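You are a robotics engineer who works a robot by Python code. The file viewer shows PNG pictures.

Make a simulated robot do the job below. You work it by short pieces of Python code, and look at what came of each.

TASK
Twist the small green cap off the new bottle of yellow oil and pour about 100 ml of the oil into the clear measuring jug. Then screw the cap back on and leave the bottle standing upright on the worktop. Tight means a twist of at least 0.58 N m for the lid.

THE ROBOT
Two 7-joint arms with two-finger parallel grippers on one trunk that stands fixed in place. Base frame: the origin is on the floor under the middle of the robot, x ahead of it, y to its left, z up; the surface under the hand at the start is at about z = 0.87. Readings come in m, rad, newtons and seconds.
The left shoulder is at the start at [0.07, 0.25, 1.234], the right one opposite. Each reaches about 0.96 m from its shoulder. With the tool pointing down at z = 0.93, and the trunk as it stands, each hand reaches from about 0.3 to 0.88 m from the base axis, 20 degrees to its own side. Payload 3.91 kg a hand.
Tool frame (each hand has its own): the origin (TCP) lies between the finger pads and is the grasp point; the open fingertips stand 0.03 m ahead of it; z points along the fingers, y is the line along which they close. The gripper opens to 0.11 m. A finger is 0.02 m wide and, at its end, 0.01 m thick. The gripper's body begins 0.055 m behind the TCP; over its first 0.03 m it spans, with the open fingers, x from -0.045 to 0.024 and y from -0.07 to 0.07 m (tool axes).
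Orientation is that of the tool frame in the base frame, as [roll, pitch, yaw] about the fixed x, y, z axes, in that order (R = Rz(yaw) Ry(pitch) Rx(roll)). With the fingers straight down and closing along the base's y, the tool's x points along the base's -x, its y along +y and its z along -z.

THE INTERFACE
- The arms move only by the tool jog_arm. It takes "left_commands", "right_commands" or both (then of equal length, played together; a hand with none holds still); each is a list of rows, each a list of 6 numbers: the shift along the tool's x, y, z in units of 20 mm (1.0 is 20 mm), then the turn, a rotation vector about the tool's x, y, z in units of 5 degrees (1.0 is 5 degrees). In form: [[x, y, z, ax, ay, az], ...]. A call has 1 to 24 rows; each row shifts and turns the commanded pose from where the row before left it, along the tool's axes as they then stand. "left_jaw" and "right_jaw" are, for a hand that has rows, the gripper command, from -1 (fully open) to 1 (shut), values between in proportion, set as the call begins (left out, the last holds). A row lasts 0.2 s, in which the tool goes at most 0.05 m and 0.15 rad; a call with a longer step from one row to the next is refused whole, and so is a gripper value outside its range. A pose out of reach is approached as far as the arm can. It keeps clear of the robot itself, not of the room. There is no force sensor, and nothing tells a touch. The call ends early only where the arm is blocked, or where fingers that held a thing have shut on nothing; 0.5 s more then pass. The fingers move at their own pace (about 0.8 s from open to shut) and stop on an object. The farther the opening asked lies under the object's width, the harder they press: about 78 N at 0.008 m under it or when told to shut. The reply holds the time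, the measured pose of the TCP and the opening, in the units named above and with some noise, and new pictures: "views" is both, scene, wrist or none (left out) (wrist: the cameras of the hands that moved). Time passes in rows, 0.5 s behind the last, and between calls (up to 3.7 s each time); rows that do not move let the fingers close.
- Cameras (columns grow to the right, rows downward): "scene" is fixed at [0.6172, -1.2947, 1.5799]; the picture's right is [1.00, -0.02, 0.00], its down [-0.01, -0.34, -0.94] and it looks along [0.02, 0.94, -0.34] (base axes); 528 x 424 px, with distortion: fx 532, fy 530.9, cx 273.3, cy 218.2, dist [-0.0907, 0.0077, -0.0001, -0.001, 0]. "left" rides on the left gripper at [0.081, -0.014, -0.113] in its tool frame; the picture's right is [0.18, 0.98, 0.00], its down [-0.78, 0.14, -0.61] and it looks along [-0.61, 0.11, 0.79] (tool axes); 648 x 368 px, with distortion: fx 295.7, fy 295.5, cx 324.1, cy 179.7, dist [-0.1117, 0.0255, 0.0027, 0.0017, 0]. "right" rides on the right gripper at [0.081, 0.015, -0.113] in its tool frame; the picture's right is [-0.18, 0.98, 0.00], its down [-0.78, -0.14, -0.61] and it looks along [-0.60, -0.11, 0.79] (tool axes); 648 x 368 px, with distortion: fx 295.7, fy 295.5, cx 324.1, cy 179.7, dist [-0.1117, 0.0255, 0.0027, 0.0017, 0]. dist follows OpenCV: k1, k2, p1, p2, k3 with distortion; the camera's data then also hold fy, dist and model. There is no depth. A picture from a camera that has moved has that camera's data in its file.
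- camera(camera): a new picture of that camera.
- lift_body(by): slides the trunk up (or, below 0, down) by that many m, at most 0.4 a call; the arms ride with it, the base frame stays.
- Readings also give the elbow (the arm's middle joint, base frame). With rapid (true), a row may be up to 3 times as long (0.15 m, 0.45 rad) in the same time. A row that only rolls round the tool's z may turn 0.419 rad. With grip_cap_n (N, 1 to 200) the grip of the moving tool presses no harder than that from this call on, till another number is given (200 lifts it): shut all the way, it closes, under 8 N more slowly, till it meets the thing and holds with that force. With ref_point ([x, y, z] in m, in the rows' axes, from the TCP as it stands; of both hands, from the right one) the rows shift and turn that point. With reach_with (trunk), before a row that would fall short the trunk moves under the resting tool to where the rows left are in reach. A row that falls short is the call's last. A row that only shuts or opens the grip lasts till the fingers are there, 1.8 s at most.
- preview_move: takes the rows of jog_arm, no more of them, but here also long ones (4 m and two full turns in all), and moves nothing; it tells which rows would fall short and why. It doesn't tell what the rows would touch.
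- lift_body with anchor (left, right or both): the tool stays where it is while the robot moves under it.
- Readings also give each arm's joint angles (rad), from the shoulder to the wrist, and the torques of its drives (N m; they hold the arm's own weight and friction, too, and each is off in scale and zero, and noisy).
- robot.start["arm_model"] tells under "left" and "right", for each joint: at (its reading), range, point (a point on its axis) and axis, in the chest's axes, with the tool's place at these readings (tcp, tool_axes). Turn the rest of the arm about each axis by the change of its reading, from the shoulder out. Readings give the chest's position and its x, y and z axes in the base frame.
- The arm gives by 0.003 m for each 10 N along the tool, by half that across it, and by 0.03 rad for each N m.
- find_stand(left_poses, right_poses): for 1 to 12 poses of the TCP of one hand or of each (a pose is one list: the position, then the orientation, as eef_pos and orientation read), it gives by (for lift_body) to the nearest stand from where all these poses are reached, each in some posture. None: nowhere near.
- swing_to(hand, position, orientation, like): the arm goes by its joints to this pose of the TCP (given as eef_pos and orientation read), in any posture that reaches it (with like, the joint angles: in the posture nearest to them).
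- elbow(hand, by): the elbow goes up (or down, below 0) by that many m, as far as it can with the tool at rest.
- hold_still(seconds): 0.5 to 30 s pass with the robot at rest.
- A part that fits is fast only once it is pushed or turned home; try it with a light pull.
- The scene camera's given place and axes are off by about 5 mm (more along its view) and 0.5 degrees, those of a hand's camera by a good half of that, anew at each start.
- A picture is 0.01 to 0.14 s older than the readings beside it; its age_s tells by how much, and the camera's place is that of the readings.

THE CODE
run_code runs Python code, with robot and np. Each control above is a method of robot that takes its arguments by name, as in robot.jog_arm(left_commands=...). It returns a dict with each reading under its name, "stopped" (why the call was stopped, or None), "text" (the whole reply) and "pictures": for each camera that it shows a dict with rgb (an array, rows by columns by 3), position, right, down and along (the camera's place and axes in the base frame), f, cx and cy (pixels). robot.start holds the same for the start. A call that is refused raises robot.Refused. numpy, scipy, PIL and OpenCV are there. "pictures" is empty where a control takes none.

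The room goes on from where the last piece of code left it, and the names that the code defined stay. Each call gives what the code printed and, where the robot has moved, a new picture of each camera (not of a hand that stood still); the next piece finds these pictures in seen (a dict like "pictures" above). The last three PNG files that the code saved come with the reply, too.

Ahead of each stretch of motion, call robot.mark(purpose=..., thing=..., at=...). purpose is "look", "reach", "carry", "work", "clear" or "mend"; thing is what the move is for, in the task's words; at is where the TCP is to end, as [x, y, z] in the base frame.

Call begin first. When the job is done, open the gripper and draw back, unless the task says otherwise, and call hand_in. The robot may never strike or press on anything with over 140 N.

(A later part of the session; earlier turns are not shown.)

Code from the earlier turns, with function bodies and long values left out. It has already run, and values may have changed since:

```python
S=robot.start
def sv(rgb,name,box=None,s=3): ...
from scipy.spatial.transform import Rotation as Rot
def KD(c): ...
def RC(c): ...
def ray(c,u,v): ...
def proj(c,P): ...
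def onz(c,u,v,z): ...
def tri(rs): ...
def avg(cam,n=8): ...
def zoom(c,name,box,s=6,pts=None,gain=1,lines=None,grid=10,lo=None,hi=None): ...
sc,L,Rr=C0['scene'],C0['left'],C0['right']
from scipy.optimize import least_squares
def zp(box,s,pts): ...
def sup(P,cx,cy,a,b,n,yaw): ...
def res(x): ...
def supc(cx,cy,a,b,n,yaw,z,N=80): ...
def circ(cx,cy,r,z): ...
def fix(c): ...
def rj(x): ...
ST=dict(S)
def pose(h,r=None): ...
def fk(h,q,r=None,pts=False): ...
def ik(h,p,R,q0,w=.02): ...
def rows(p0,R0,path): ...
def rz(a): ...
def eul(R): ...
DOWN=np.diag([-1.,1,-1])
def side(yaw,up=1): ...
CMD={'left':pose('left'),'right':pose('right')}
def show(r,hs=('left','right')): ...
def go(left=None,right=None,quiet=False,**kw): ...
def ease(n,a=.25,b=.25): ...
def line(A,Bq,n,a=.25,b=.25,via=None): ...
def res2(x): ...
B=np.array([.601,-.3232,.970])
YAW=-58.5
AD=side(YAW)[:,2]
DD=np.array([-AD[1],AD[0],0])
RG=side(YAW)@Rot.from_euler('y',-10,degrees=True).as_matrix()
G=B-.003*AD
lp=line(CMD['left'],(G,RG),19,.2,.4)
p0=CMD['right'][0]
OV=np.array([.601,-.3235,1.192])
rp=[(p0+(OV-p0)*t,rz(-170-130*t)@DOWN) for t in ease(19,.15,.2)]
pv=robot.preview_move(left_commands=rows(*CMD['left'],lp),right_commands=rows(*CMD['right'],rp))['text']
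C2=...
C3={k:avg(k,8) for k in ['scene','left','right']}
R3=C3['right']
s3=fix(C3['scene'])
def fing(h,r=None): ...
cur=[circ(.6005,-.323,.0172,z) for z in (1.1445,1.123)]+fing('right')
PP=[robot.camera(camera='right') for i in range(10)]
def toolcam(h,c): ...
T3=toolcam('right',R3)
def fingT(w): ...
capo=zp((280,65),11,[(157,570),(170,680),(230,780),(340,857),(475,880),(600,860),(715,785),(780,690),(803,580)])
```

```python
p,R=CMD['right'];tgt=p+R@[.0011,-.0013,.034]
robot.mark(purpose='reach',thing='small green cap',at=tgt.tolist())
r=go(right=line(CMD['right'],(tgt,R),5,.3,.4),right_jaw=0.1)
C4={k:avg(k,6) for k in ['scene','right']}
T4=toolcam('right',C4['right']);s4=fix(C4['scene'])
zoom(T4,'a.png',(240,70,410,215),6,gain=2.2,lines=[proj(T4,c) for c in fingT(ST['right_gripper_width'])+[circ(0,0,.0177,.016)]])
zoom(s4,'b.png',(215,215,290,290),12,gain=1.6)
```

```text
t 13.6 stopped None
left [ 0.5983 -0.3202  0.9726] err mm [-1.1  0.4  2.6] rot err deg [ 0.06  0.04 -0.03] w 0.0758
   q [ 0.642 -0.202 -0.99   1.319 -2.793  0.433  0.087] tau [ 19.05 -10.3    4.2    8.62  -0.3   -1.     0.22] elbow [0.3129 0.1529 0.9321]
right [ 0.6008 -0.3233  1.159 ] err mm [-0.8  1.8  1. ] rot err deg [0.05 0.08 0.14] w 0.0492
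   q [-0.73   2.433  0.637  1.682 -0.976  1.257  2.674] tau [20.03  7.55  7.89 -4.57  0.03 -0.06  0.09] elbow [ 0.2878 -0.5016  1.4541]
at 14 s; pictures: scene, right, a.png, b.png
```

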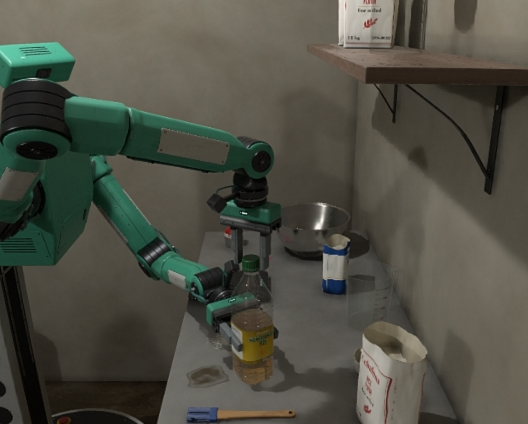

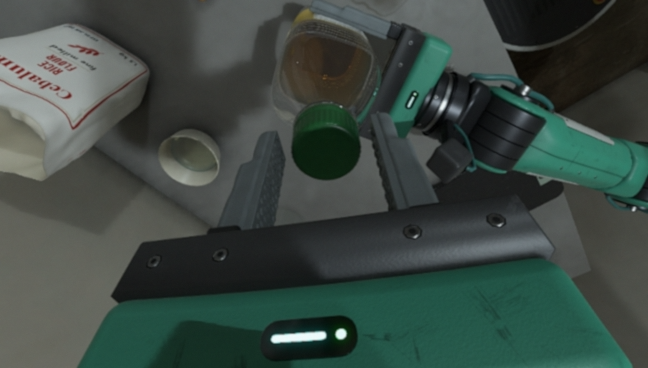

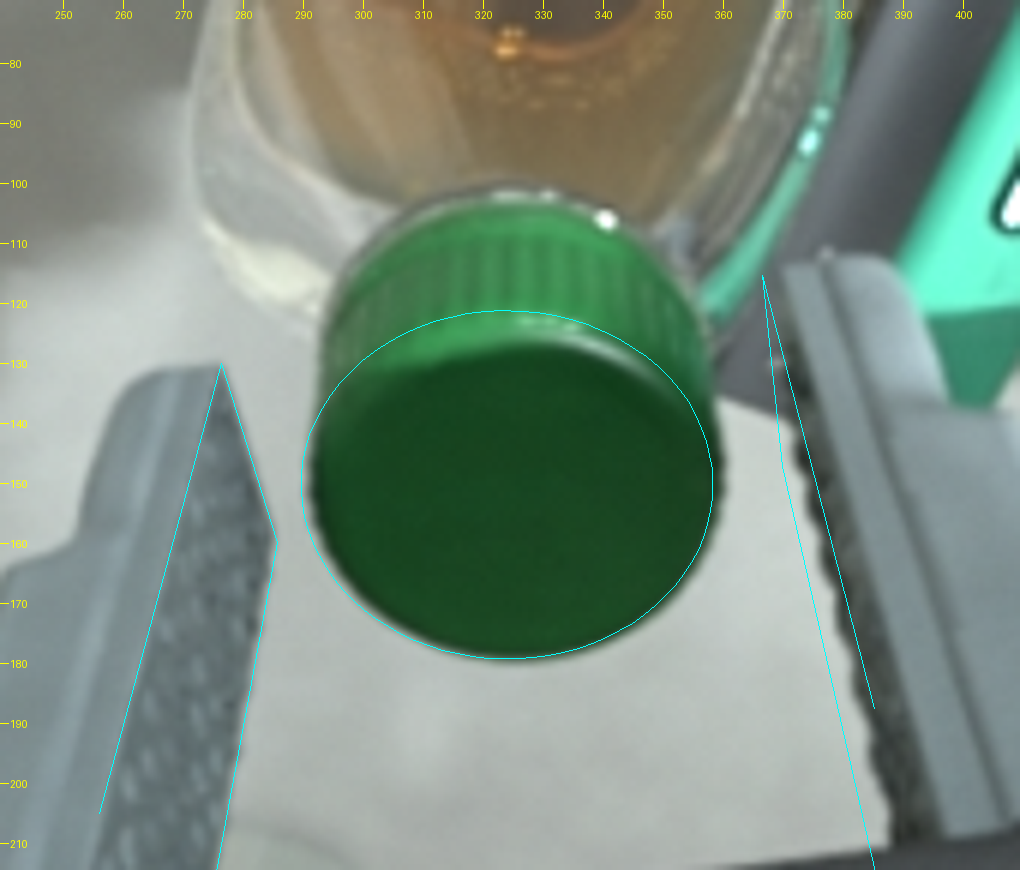

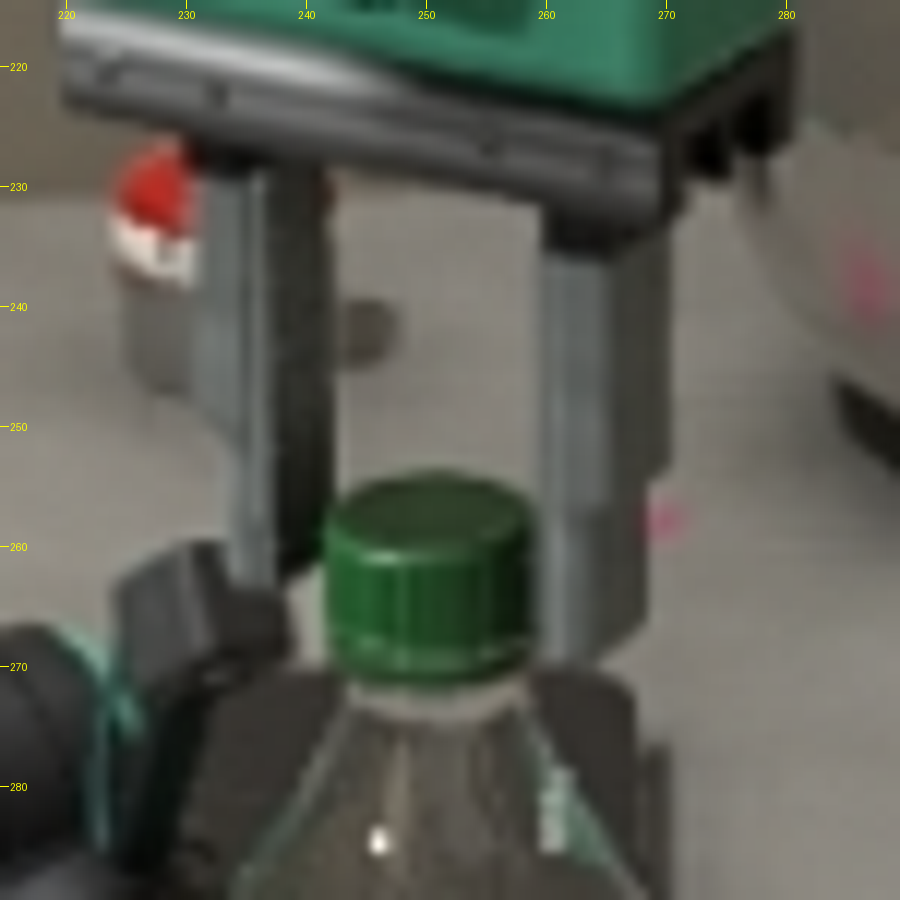

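```python
PC=CMD['right'][0].copy()
robot.mark(purpose='work',thing='small green cap',at=PC.tolist())
r=go(right=[CMD['right']],right_jaw=1,grip_cap_n=200)
C5={k:avg(k,6) for k in ['scene','right']}
def twist(a0,a1,z0,z1,n,a=.25,b=.25,c=None):
    c=PC if c is None else c
    return [(c+[0,0,z0+(z1-z0)*t],rz(a0+(a1-a0)*t)@DOWN) for t in ease(n,a,b)]
r=go(right=twist(-300,-210,0,.0008,15,.4,.1))
C6={k:avg(k,6) for k in ['scene','right','left']}
zoom(C5['right'],'a.png',(260,80,390,200),6,gain=2.2)
zoom(C6['right'],'b.png',(260,80,390,200),6,gain=2.2)
zoom(C6['scene'],'c.png',(215,215,290,290),10,gain=1.6)
```

```text
t 14.2 stopped None
left [ 0.5983 -0.3202  0.9726] err mm [-1.1  0.4  2.6] rot err deg [0.06 0.04 0.02] w 0.0758
   q [ 0.644 -0.202 -0.99   1.318 -2.791  0.431  0.087] tau [ 18.95 -11.22   4.44   9.25   0.02  -0.99   0.21] elbow [0.3129 0.1529 0.9321]
right [ 0.6008 -0.3234  1.1585] err mm [-0.8  1.7  0.5] rot err deg [0.13 0.23 0.14] w 0.0349
   q [-0.73   2.433  0.637  1.681 -0.974  1.258  2.67 ] tau [19.19  8.14  7.34 -5.25 -0.15 -0.18  0.09] elbow [ 0.2878 -0.5016  1.4541]
t 17.6 stopped None
left [ 0.5991 -0.3201  0.9726] err mm [-0.3  0.5  2.6] rot err deg [0.08 0.02 0.03] w 0.0756
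   q [ 0.644 -0.204 -0.988  1.319 -2.794  0.433  0.087] tau [ 17.78 -10.68   3.87   8.9    0.02  -0.86   0.18] elbow [0.3117 0.1519 0.926 ]
right [ 0.5993 -0.3229  1.1617] err mm [-2.3  2.2  2.9] rot err deg [0.11 0.   0.03] w 0.0349
   q [-0.85   2.335  0.852  1.681 -1.11   1.382  1.176] tau [18.91  7.74  8.59 -4.19 -0.07  0.11  0.04] elbow [ 0.2957 -0.5258  1.413 ]
at 18 s; pictures: scene, right, a.png, b.png, c.png
```

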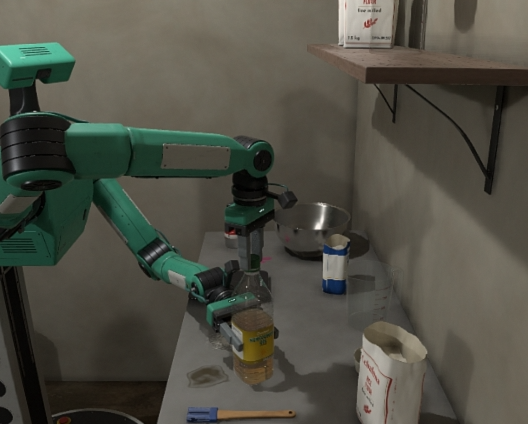

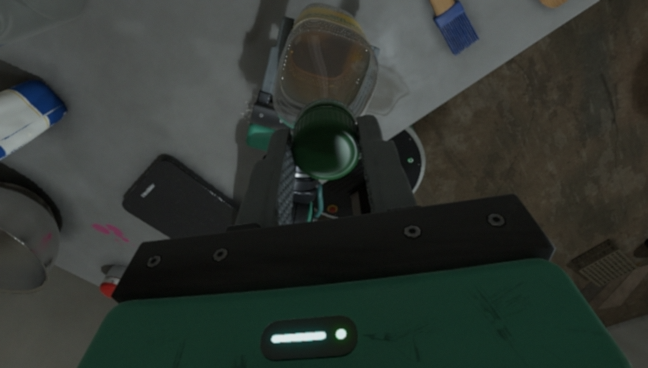

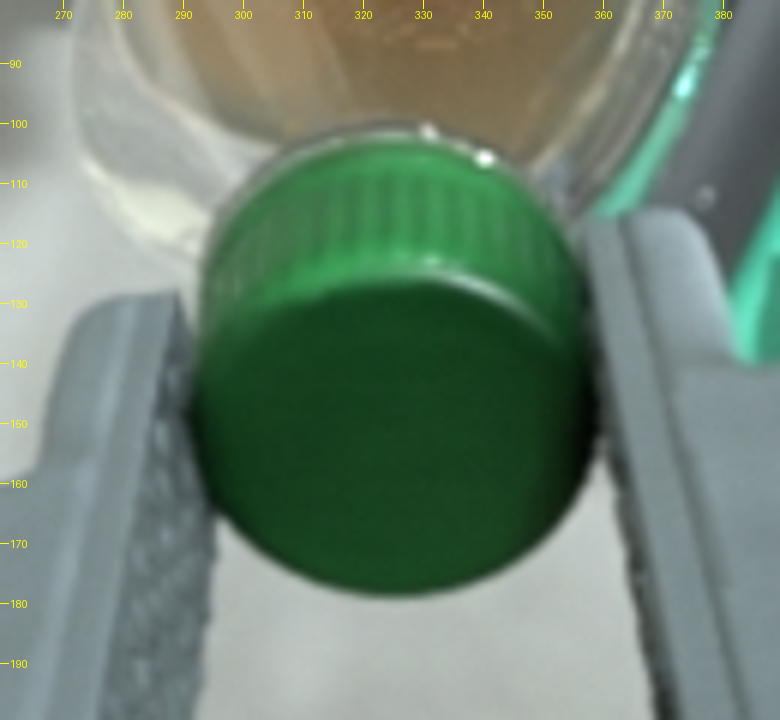

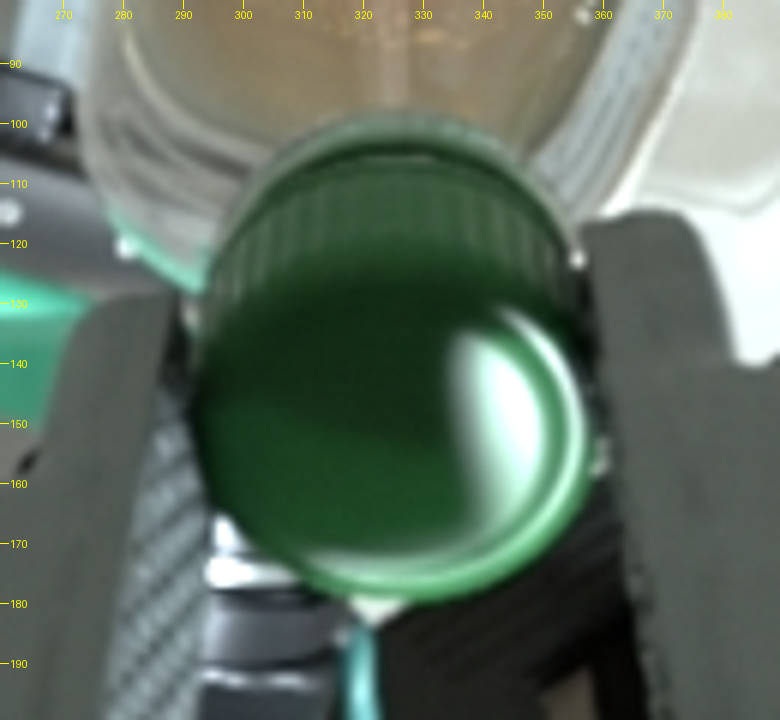

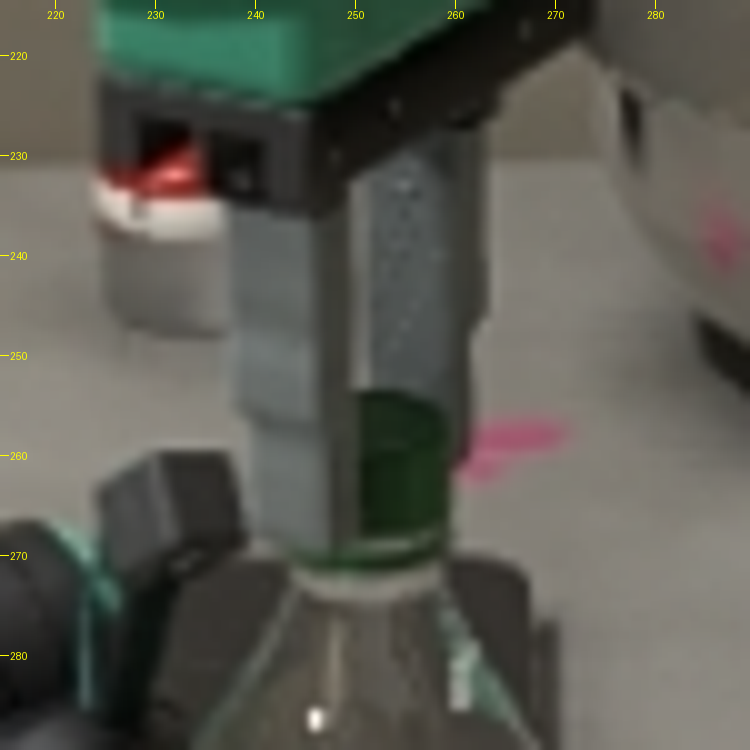

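```python
def campose(h,c):
    T=toolcam(h,c);R=RC(c)@RC(T).T;u,_,v=np.linalg.svd(R);R=u@v
    return np.array(c['position'])-R@T['position'],R
for C in (C3,C4,C5,C6): print(campose('right',C['right'])[0])
for C in (C2,C3,C6): print(campose('left',C['left'])[0])
print(PC,ST['chest position'])
for C in (C5,C6):
    a=C['scene']['f32'][248:276,253:256].mean(1);print((a[:,1]-a[:,0]).round(0));print(a[:,0].round(0))
```

```text
[ 0.6009 -0.3198  1.1936]
[ 0.6015 -0.3223  1.1585]
[ 0.6018 -0.3226  1.1596]
[ 0.5996 -0.3224  1.161 ]
[ 0.5999 -0.3194  0.9701]
[ 0.5993 -0.32    0.9705]
[ 0.6016 -0.3195  0.9706]
[ 0.6016 -0.3251  1.158 ] [0.0052, -0.0024, 1.233]
[-2. -2. -2. -2. -2. -0.  2.  6.  8.  8.  8.  9. 11. 14. 14. 14. 14. 14.
 14. 14. 14. 13. 12.  8.  2. -1. -2. -2.]
[84. 85. 85. 84. 84. 85. 65. 27. 25. 26. 25. 25. 24. 22. 15. 15. 16. 16.
 16. 15. 18. 29. 26. 23. 59. 82. 81. 55.]
[ 3.  3.  3.  3.  3.  4.  6.  8.  8.  9.  9.  9.  9. 10. 10. 10. 10. 10.
 10.  9.  7.  6.  7.  6.  1. -2. -3. -3.]
[48. 50. 48. 47. 48. 45. 19. 16. 17. 16. 17. 20. 13. 14. 15. 15. 15. 15.
 15. 15. 29. 58. 31. 21. 58. 81. 76. 56.]
at 18 s; pictures: none, as the robot has not moved
```

```python
path=twist(-210,15,.0010,.0060,18,.15,.2)
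path+=[(PC+[0,0,z],path[-1][1]) for z in(.008,.0095)]
print(np.abs(np.array(rows(*CMD['right'],path))).max(0))
pv=robot.preview_move(right_commands=rows(*CMD['right'],path))['text'];print(pv)
if 'every row' in pv:
    r=go(right=path,rapid=True)
    C7={k:avg(k,6) for k in ['scene','right','left']}
    print(campose('right',C7['right'])[0],campose('left',C7['left'])[0])
    zoom(C7['right'],'b.png',(260,70,390,200),6,gain=2.2)
    zoom(C7['scene'],'c.png',(215,215,290,290),10,gain=1.6)
```

```text
[0.     0.     0.1    0.     0.     3.0224]
every row is in reach
t 22.1 stopped None
left [ 0.599  -0.32    0.9726] err mm [-0.4  0.6  2.6] rot err deg [0.06 0.03 0.03] w 0.0756
   q [ 0.644 -0.202 -0.988  1.318 -2.791  0.431  0.087] tau [ 17.86 -10.83   3.86   9.49   0.02  -1.06   0.37] elbow [0.3107 0.154  0.9295]
right [ 0.6013 -0.3232  1.1686] err mm [-0.3  1.9  1.1] rot err deg [ 0.14  0.04 -0.24] w 0.0349
   q [-0.949  2.283  1.026  1.676 -1.187  1.484 -2.71 ] tau [20.06  7.34  9.52 -3.56  0.2   0.09  0.  ] elbow [ 0.2988 -0.5417  1.3842]
[ 0.6011 -0.3226  1.1688] [ 0.6014 -0.3194  0.9706]
at 22 s; pictures: scene, right, b.png, c.png
```

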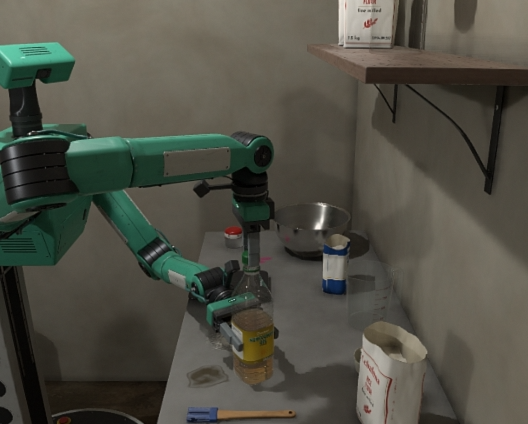

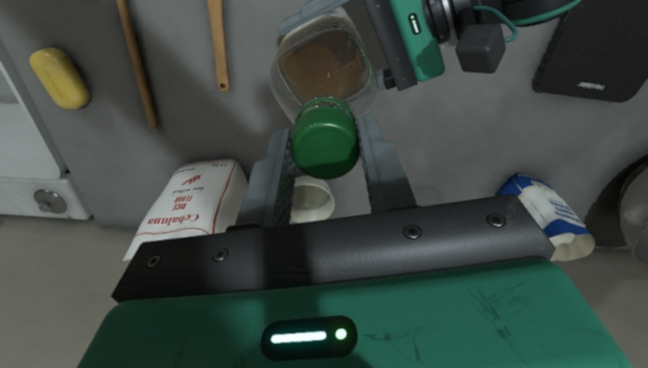

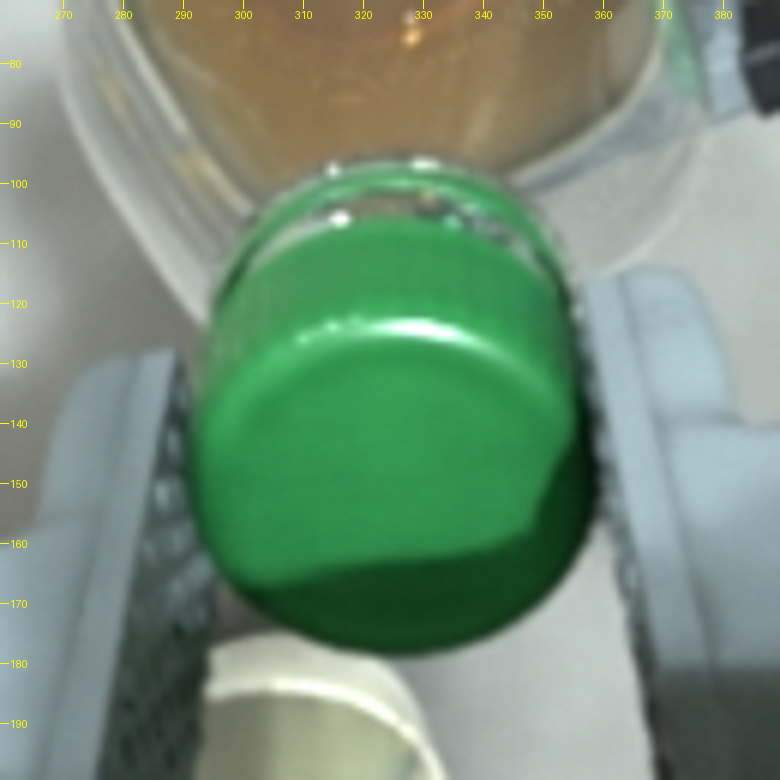

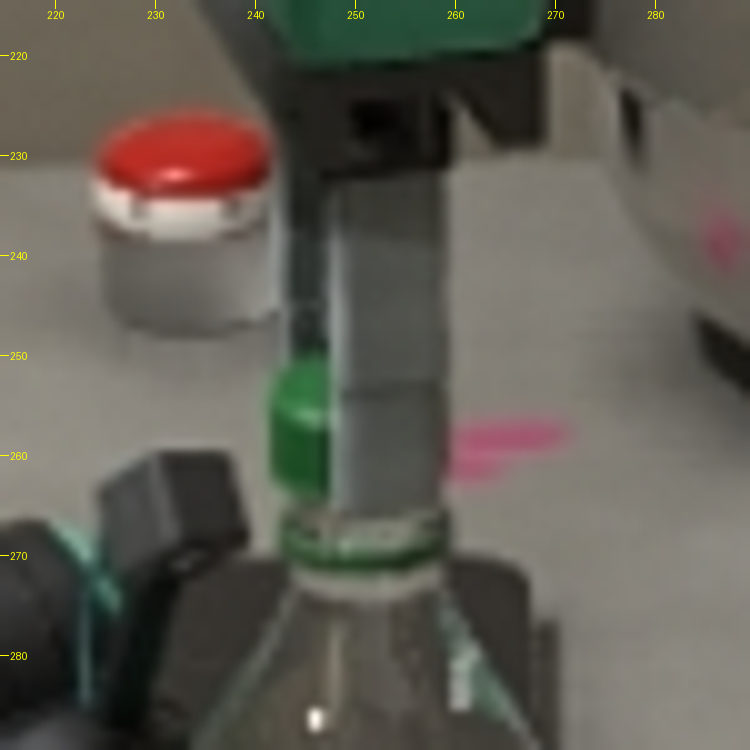

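```python
Rc=CMD['right'][1]
robot.mark(purpose='carry',thing='small green cap',at=(PC+[0,0,.075]).tolist())
r=go(right=line(CMD['right'],(PC+[0,0,.017],Rc),2,0,0))
if pose('right')[0][2]-CMD['right'][0][2]>-.0012 and abs(pose('left')[0][2]-.9726)<.002 and not r['stopped']:
    r=go(right=line(CMD['right'],(PC+[0,0,.075],Rc),6,.3,.3))
C8={k:avg(k,10) for k in ['scene','right','left']}
# bottle profile (height above table, half width, exponent)
ZT=.868
PROF=np.array([[0,.034,3],[.006,.0395,3],[.015,.041,3],[.135,.041,3],[.145,.0395,3],[.16,.041,3],[.18,.041,3],[.19,.039,2.8],[.2,.035,2.6],[.21,.030,2.4],[.22,.0245,2.2],[.23,.0195,2.1],[.24,.0155,2],[.248,.0143,2],[.2745,.0143,2]])
cur=[supc(.601,-.3232,a,a,n,np.radians(31.5),ZT+h) for h,a,n in PROF]
s8=fix(C8['scene'])
zoom(s8,'a.png',(215,245,290,345),10,gain=1.5,lines=[proj(s8,c) for c in cur])
zoom(s8,'b.png',(215,215,290,300),10,gain=1.5)
zoom(C8['right'],'c.png',(250,0,400,130),7,gain=1.8)
```

```text
t 22.9 stopped None
left [ 0.599  -0.32    0.9726] err mm [-0.4  0.6  2.6] rot err deg [0.06 0.03 0.03] w 0.0756
   q [ 0.644 -0.202 -0.988  1.318 -2.791  0.431  0.087] tau [ 17.65 -10.59   3.63   9.74   0.05  -1.07   0.11] elbow [0.3107 0.154  0.9295]
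right [ 0.6007 -0.3244  1.176 ] err mm [-0.9  0.7  1. ] rot err deg [ 0.16 -0.02 -0.24] w 0.0349
   q [-0.939  2.286  1.028  1.667 -1.18   1.494 -2.714] tau [20.18  6.72  9.11 -3.    0.05  0.06  0.12] elbow [ 0.2975 -0.5375  1.3877]
t 24.4 stopped None
left [ 0.599  -0.32    0.9726] err mm [-0.4  0.6  2.6] rot err deg [-0.03 -0.03  0.03] w 0.0756
   q [ 0.644 -0.202 -0.99   1.318 -2.791  0.431  0.087] tau [ 18.1  -10.75   4.2    9.81   0.06  -0.79   0.16] elbow [0.3107 0.154  0.9295]
right [ 0.6014 -0.3224  1.2337] err mm [-0.2  2.7  0.7] rot err deg [ 0.14  0.04 -0.24] w 0.0349
   q [-0.86   2.318  1.044  1.602 -1.114  1.587 -2.745] tau [19.76  8.29  8.85 -3.88  0.02  0.04  0.11] elbow [ 0.2945 -0.5343  1.4098]
at 24 s; pictures: scene, right, a.png, b.png, c.png
```

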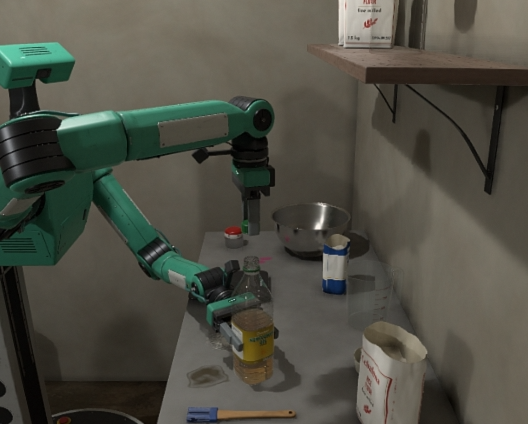

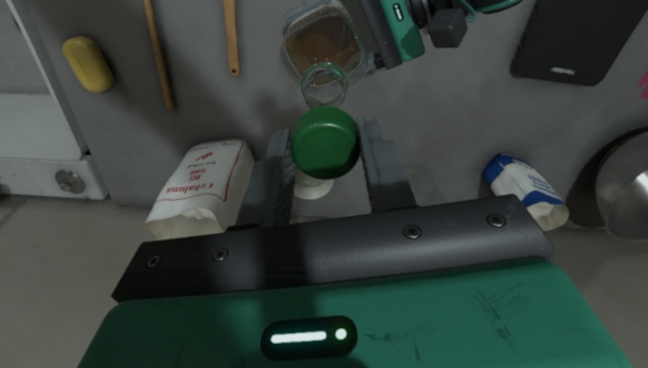

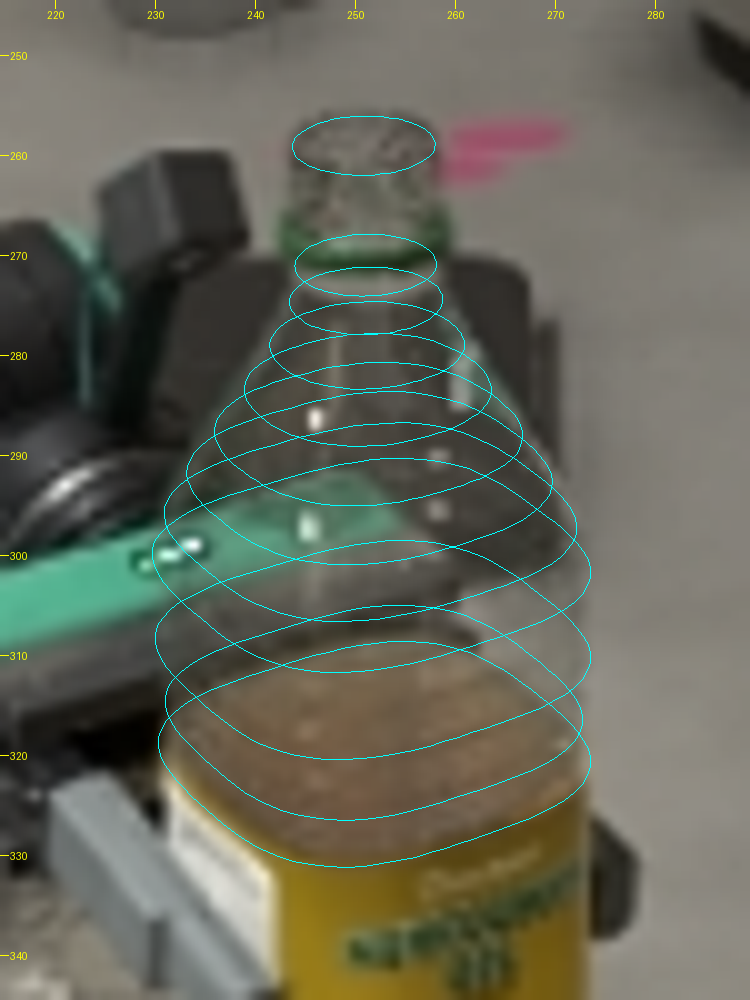

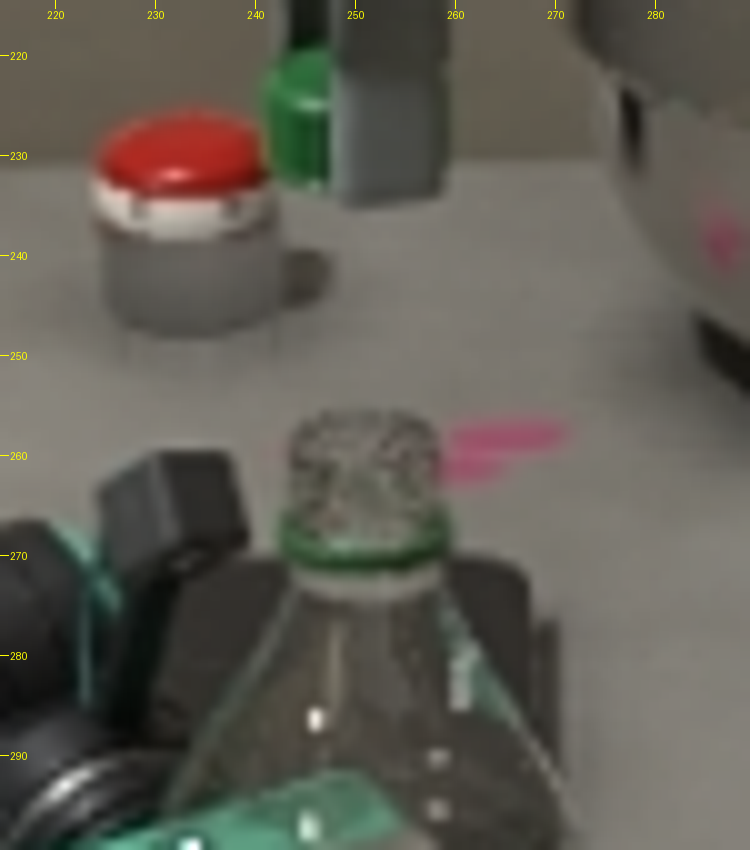

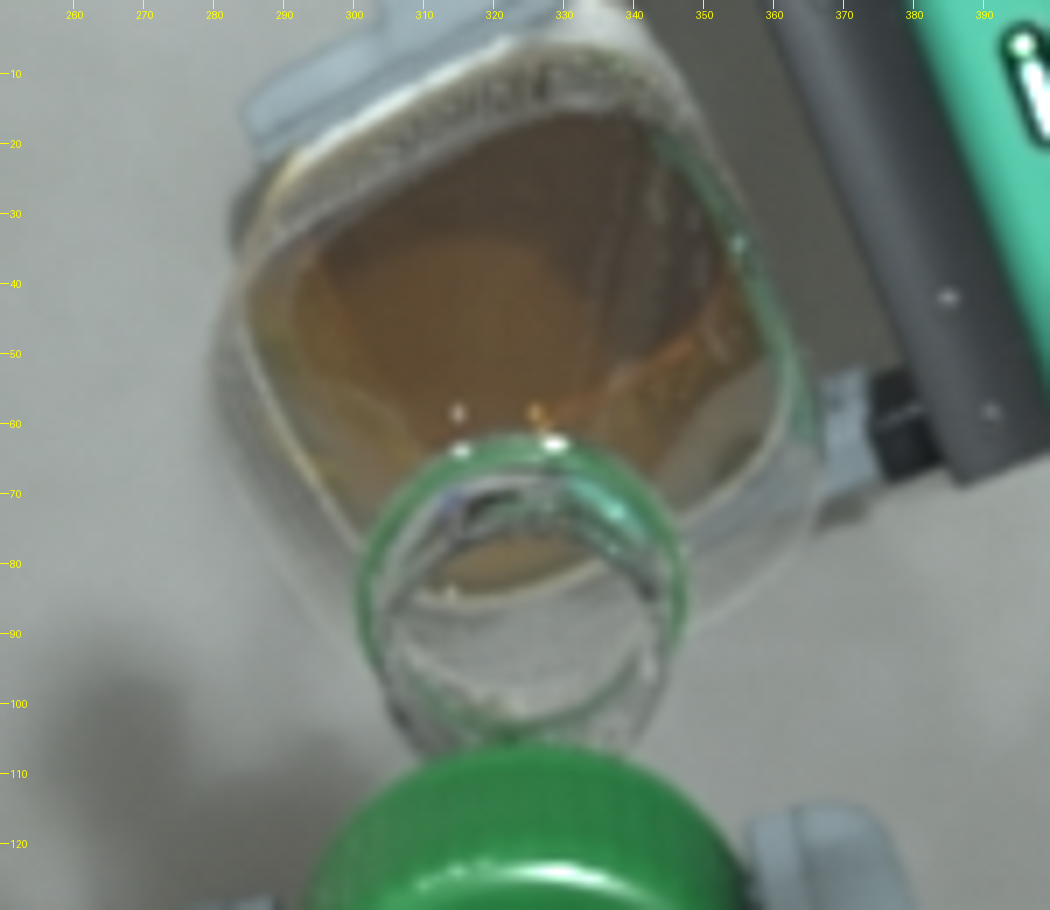

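```python
def vox(t=.002,d=.0015):
    g=np.arange(-.042+d/2,.042,d);hs=np.arange(.003+d/2,.2745,d);U,V=np.meshgrid(g,g,indexing='ij');W=[]
    for h in hs:
        a=np.interp(h,PROF[:,0],PROF[:,1])-t;n=np.interp(h,PROF[:,0],PROF[:,2])
        W.append(2*a*np.clip(1-np.abs(g/a)**n,0,1)**(1/n)*d*d*1e6)
    return g,hs,np.array(W)
vg,vh,vW=vox()
def Vret(th,head=0,rl=.0125):
    t=np.radians(th);z=vh[:,None]*np.cos(t)-vg[None]*np.sin(t);zl=.2745*np.cos(t)-rl*np.sin(t)+head
    return (vW*np.clip((zl-z)/.0015+.5,0,1)).sum()
V0=vW[vh<1.0072-ZT].sum();print('total',vW.sum(),'V0',V0,'area',vW[60].sum()/.15)
print([(t,round(Vret(t))) for t in range(66,90,2)])
# bottle frame in the left tool frame (commanded pose)
GL=(G.copy(),RG.copy());BOFF=np.array([0,.0006,.001])  # true minus commanded
Bb=np.array([.601,-.3232,ZT])
AX=np.cross([0,0,1],DD)
def tiltR(th): return Rot.from_rotvec(AX*np.radians(th)).as_matrix()
LIP0=Bb+[0,0,.2745]+.0143*DD
def pourpose(th,lip):
    T=tiltR(th);return (np.array(lip)-T@(LIP0-G),T@RG)
def bpts(ps,P): 
    T=ps[1]@RG.T;return (np.array(P)-G)@T.T+ps[0]
hh=np.linspace(0,.2745,60)
SURF=np.vstack([supc(Bb[0],Bb[1],*(2*[np.interp(h,PROF[:,0],PROF[:,1])+(.003 if .25<h<.26 else 0)]),np.interp(h,PROF[:,0],PROF[:,2]),np.radians(31.5),ZT+h,40) for h in hh])
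JC=np.array([.886,-.118,1.017])
sp=onz(L,203,181.5,1.017);print('spout',sp,sp-JC)
RIM=np.vstack([circ(JC[0],JC[1],.06,1.017),sp[None]]+[circ(JC[0],JC[1],.06-.01*k/8,1.017-.149*k/8) for k in range(1,8)])
from scipy.spatial.distance import cdist
def lipat(th): return JC-.012*DD+[0,0,np.interp(th,[60,72,80,90],[.075,.05,.036,.03])]
for th in(70,72,75,78,80,82,84):
    ps=pourpose(th,lipat(th));P=bpts(ps,SURF);print(th,ps[0],'rim clear',cdist(P,RIM).min().round(4),'low',P[:,2].min().round(3))
TH1=72;end=pourpose(TH1,lipat(TH1))
def carry(t):
    c1=G+[0,0,.06];c2=end[0]-.06*DD+[0,0,.01]
    p=(1-t)**3*G+3*t*(1-t)**2*c1+3*t*t*(1-t)*c2+t**3*end[0]
    u=np.clip((t-.08)/.92,0,1);u=(u*u/.4 if u<.2 else u-.1)/.9
    return p,tiltR(TH1*u)@RG
lp=[carry(t) for t in ease(24,.15,.4)]
for ps in lp[::2]:
    P=bpts(ps,SURF);print(ps[0],'lip',bpts(ps,LIP0),'rim',cdist(P,RIM).min().round(3),'low',P[:,2].min().round(3),'cap',cdist(P,[[.601,-.323,1.2]]).min().round(3))
print(np.abs(np.array(rows(*CMD['left'],lp))).max(0))
print(robot.preview_move(left_commands=rows(*CMD['left'],lp[1::2]+[pourpose(t,lipat(t)) for t in(78,84,88)]))['text'])
```

```text
total 1125.9431158762027 V0 729.8956366295022 area 53.805978132006494
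[(66, 1085), (68, 1070), (70, 1051), (72, 1027), (74, 996), (76, 954), (78, 897), (80, 819), (82, 726), (84, 631), (86, 534), (88, 438)]
spout [ 0.8146 -0.1352  1.017 ] [-0.0714 -0.0172  0.    ]
70 [ 0.7318 -0.209   1.0256] rim clear 0.0132 low 0.956
72 [ 0.7306 -0.2097  1.0273] rim clear 0.0131 low 0.961
75 [ 0.729  -0.2107  1.0309] rim clear 0.0132 low 0.968
78 [ 0.7278 -0.2114  1.0346] rim clear 0.0135 low 0.976
80 [ 0.7272 -0.2118  1.0371] rim clear 0.0132 low 0.982
82 [ 0.7269 -0.212   1.042 ] rim clear 0.0145 low 0.989
84 [ 0.7267 -0.2121  1.0468] rim clear 0.0158 low 0.997
[ 0.5994 -0.3206  0.9714] lip [ 0.6132 -0.3157  1.1439] rim 0.243 low 0.869 cap 0.058
[ 0.6006 -0.3195  0.9821] lip [ 0.6144 -0.3145  1.1546] rim 0.241 low 0.88 cap 0.047
[ 0.6069 -0.3133  0.9981] lip [ 0.6274 -0.3043  1.1698] rim 0.231 low 0.895 cap 0.029
[ 0.618  -0.3027  1.0107] lip [ 0.6599 -0.2805  1.1772] rim 0.211 low 0.904 cap 0.048
[ 0.6329 -0.2888  1.02  ] lip [ 0.6987 -0.2519  1.1758] rim 0.182 low 0.913 cap 0.089
[ 0.6505 -0.2728  1.0262] lip [ 0.7384 -0.2224  1.1666] rim 0.149 low 0.921 cap 0.113
[ 0.6698 -0.2558  1.0298] lip [ 0.7772 -0.1936  1.1505] rim 0.115 low 0.931 cap 0.142
[ 0.6899 -0.2392  1.031 ] lip [ 0.8134 -0.167   1.1286] rim 0.08 low 0.94 cap 0.166
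[ 0.7066 -0.2262  1.0305] lip [ 0.8408 -0.1475  1.1063] rim 0.052 low 0.948 cap 0.177
[ 0.7186 -0.2175  1.0292] lip [ 0.8591 -0.135   1.0877] rim 0.032 low 0.954 cap 0.18
[ 0.7264 -0.2124  1.0281] lip [ 0.8701 -0.1278  1.0746] rim 0.02 low 0.958 cap 0.179
[ 0.7301 -0.21    1.0274] lip [ 0.8752 -0.1246  1.0679] rim 0.014 low 0.96 cap 0.178
[0.45   0.4821 0.1805 0.1733 0.     0.9826]
every row is in reach
at 24 s; pictures: scene
```

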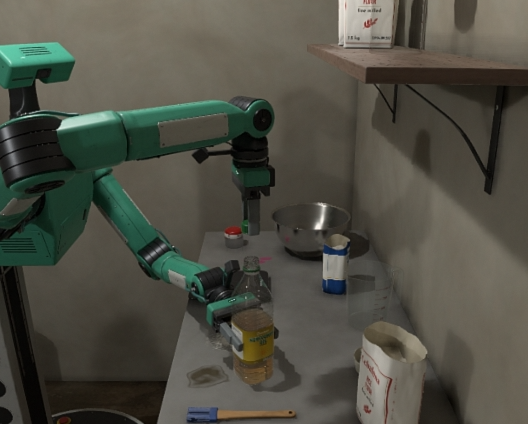

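```python
def lipat(th): return JC-.012*DD+[0,0,np.interp(th,[60,72,80,90],[.081,.056,.040,.030])]
end=pourpose(TH1,lipat(TH1))
lp=[carry(t) for t in ease(24,.15,.45)]
robot.mark(purpose='carry',thing='bottle of yellow oil',at=end[0].tolist())
r=go(lp)
C9={k:avg(k,10) for k in ['scene','right','left']}
def bl(ps): return [bpts(ps,supc(Bb[0],Bb[1],a,a,n,np.radians(31.5),ZT+h)) for h,a,n in PROF[[0,3,6,-2,-1]]]
s9=fix(C9['scene'])
zoom(s9,'a.png',(250,225,410,345),8,gain=1.6,lines=[proj(s9,c) for c in bl(CMD['left'])+[circ(JC[0],JC[1],.059,1.017)]])
zoom(s9,'b.png',(250,225,410,345),8,gain=1.6)
```

```text
t 29.6 stopped None
left [ 0.7303 -0.2094  1.0341] err mm [-0.3  0.3  0.8] rot err deg [ 0.3  -0.36 -0.26] w 0.0762
   q [ 0.799 -0.133 -0.644  1.112 -1.686  0.613  0.232] tau [29.44 -9.44  5.76 12.95  1.32 -1.65  0.56] elbow [0.3637 0.1859 0.9702]
right [ 0.6019 -0.3226  1.2333] err mm [0.3 2.5 0.3] rot err deg [ 0.14  0.04 -0.24] w 0.0349
   q [-0.871  2.309  1.063  1.606 -1.122  1.595 -2.738] tau [19.6   7.52  8.65 -3.8   0.06  0.    0.07] elbow [ 0.2914 -0.538   1.4102]
at 30 s; pictures: scene, left, a.png, b.png
```

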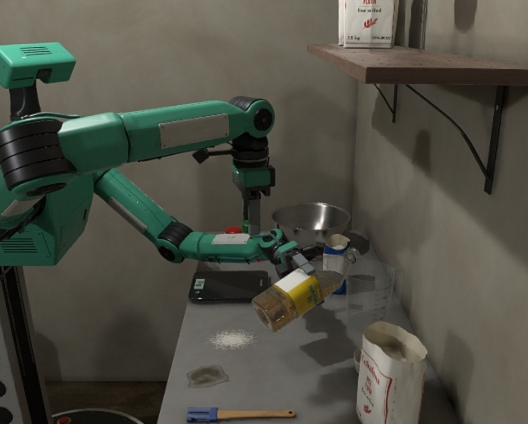

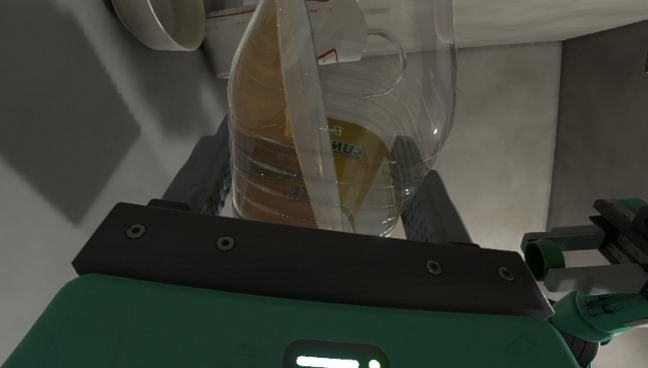

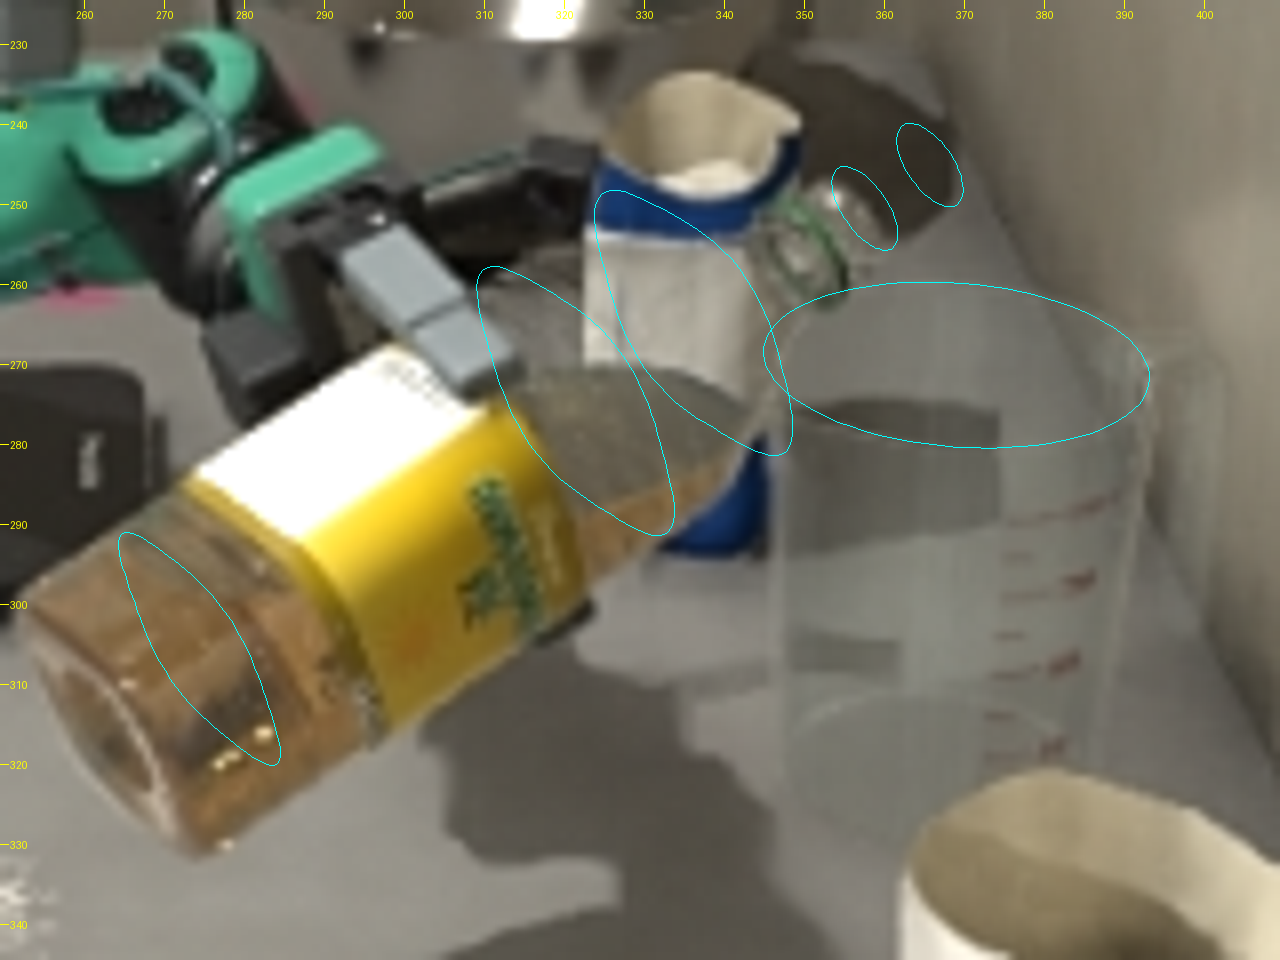

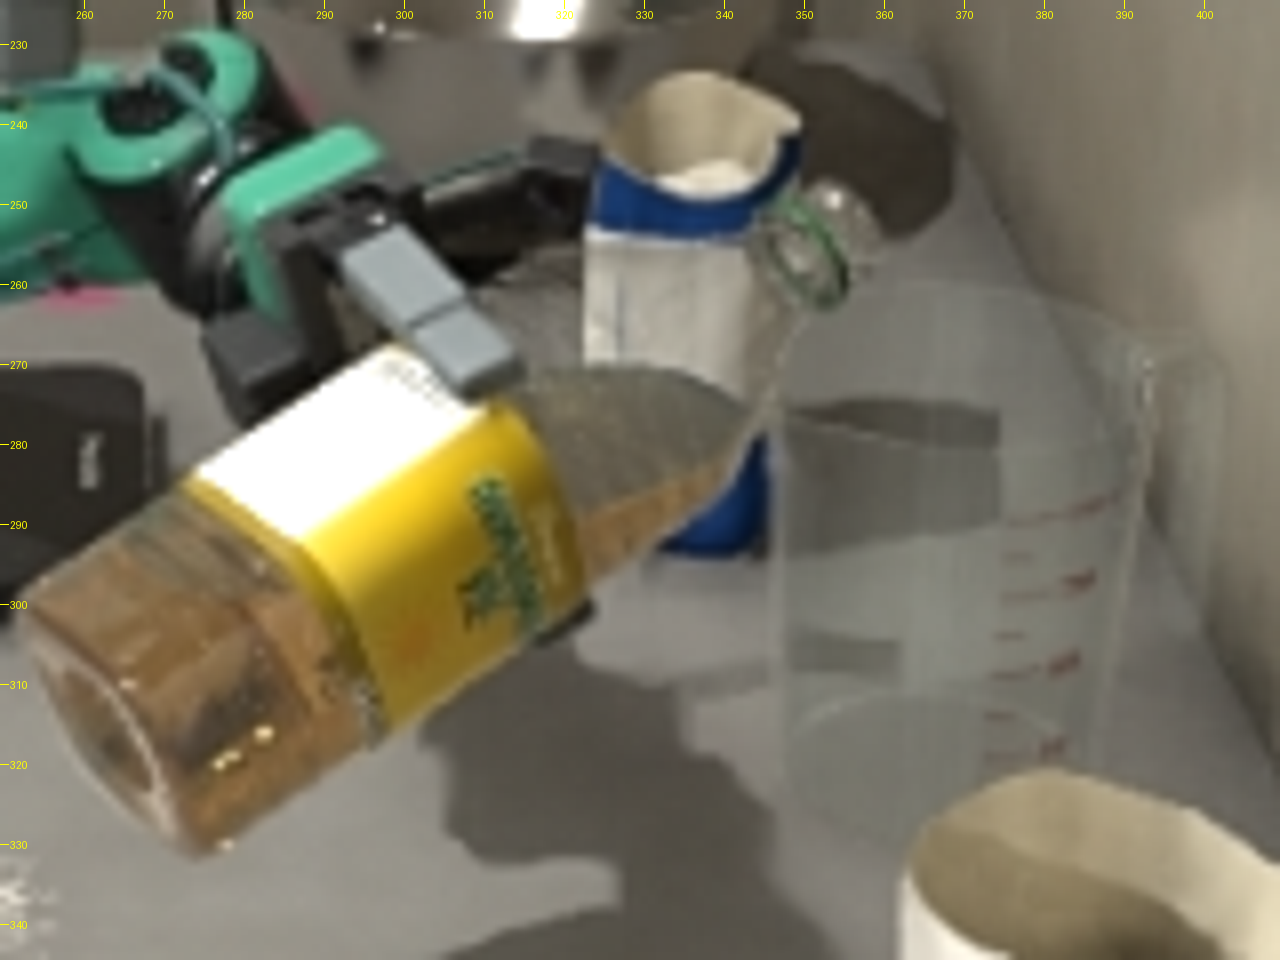

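```python
def blo(ps,off): return [c+off for c in bl(ps)]
axis=tiltR(72)@[0,0,1]
cur=blo(CMD['left'],-.031*axis)
zoom(s9,'a.png',(240,225,400,345),8,gain=1.6,lines=[proj(s9,c) for c in cur])
zoom(C9['right'],'b.png',(200,0,560,240),4,gain=1.8,lines=[proj(C9['right'],c) for c in cur+[circ(JC[0],JC[1],.049,.872)]],grid=20)
zoom(C9['left'],'c.png',(150,0,510,260),4,gain=2,grid=20)
```

```text
at 30 s; pictures: a.png, b.png, c.png
```

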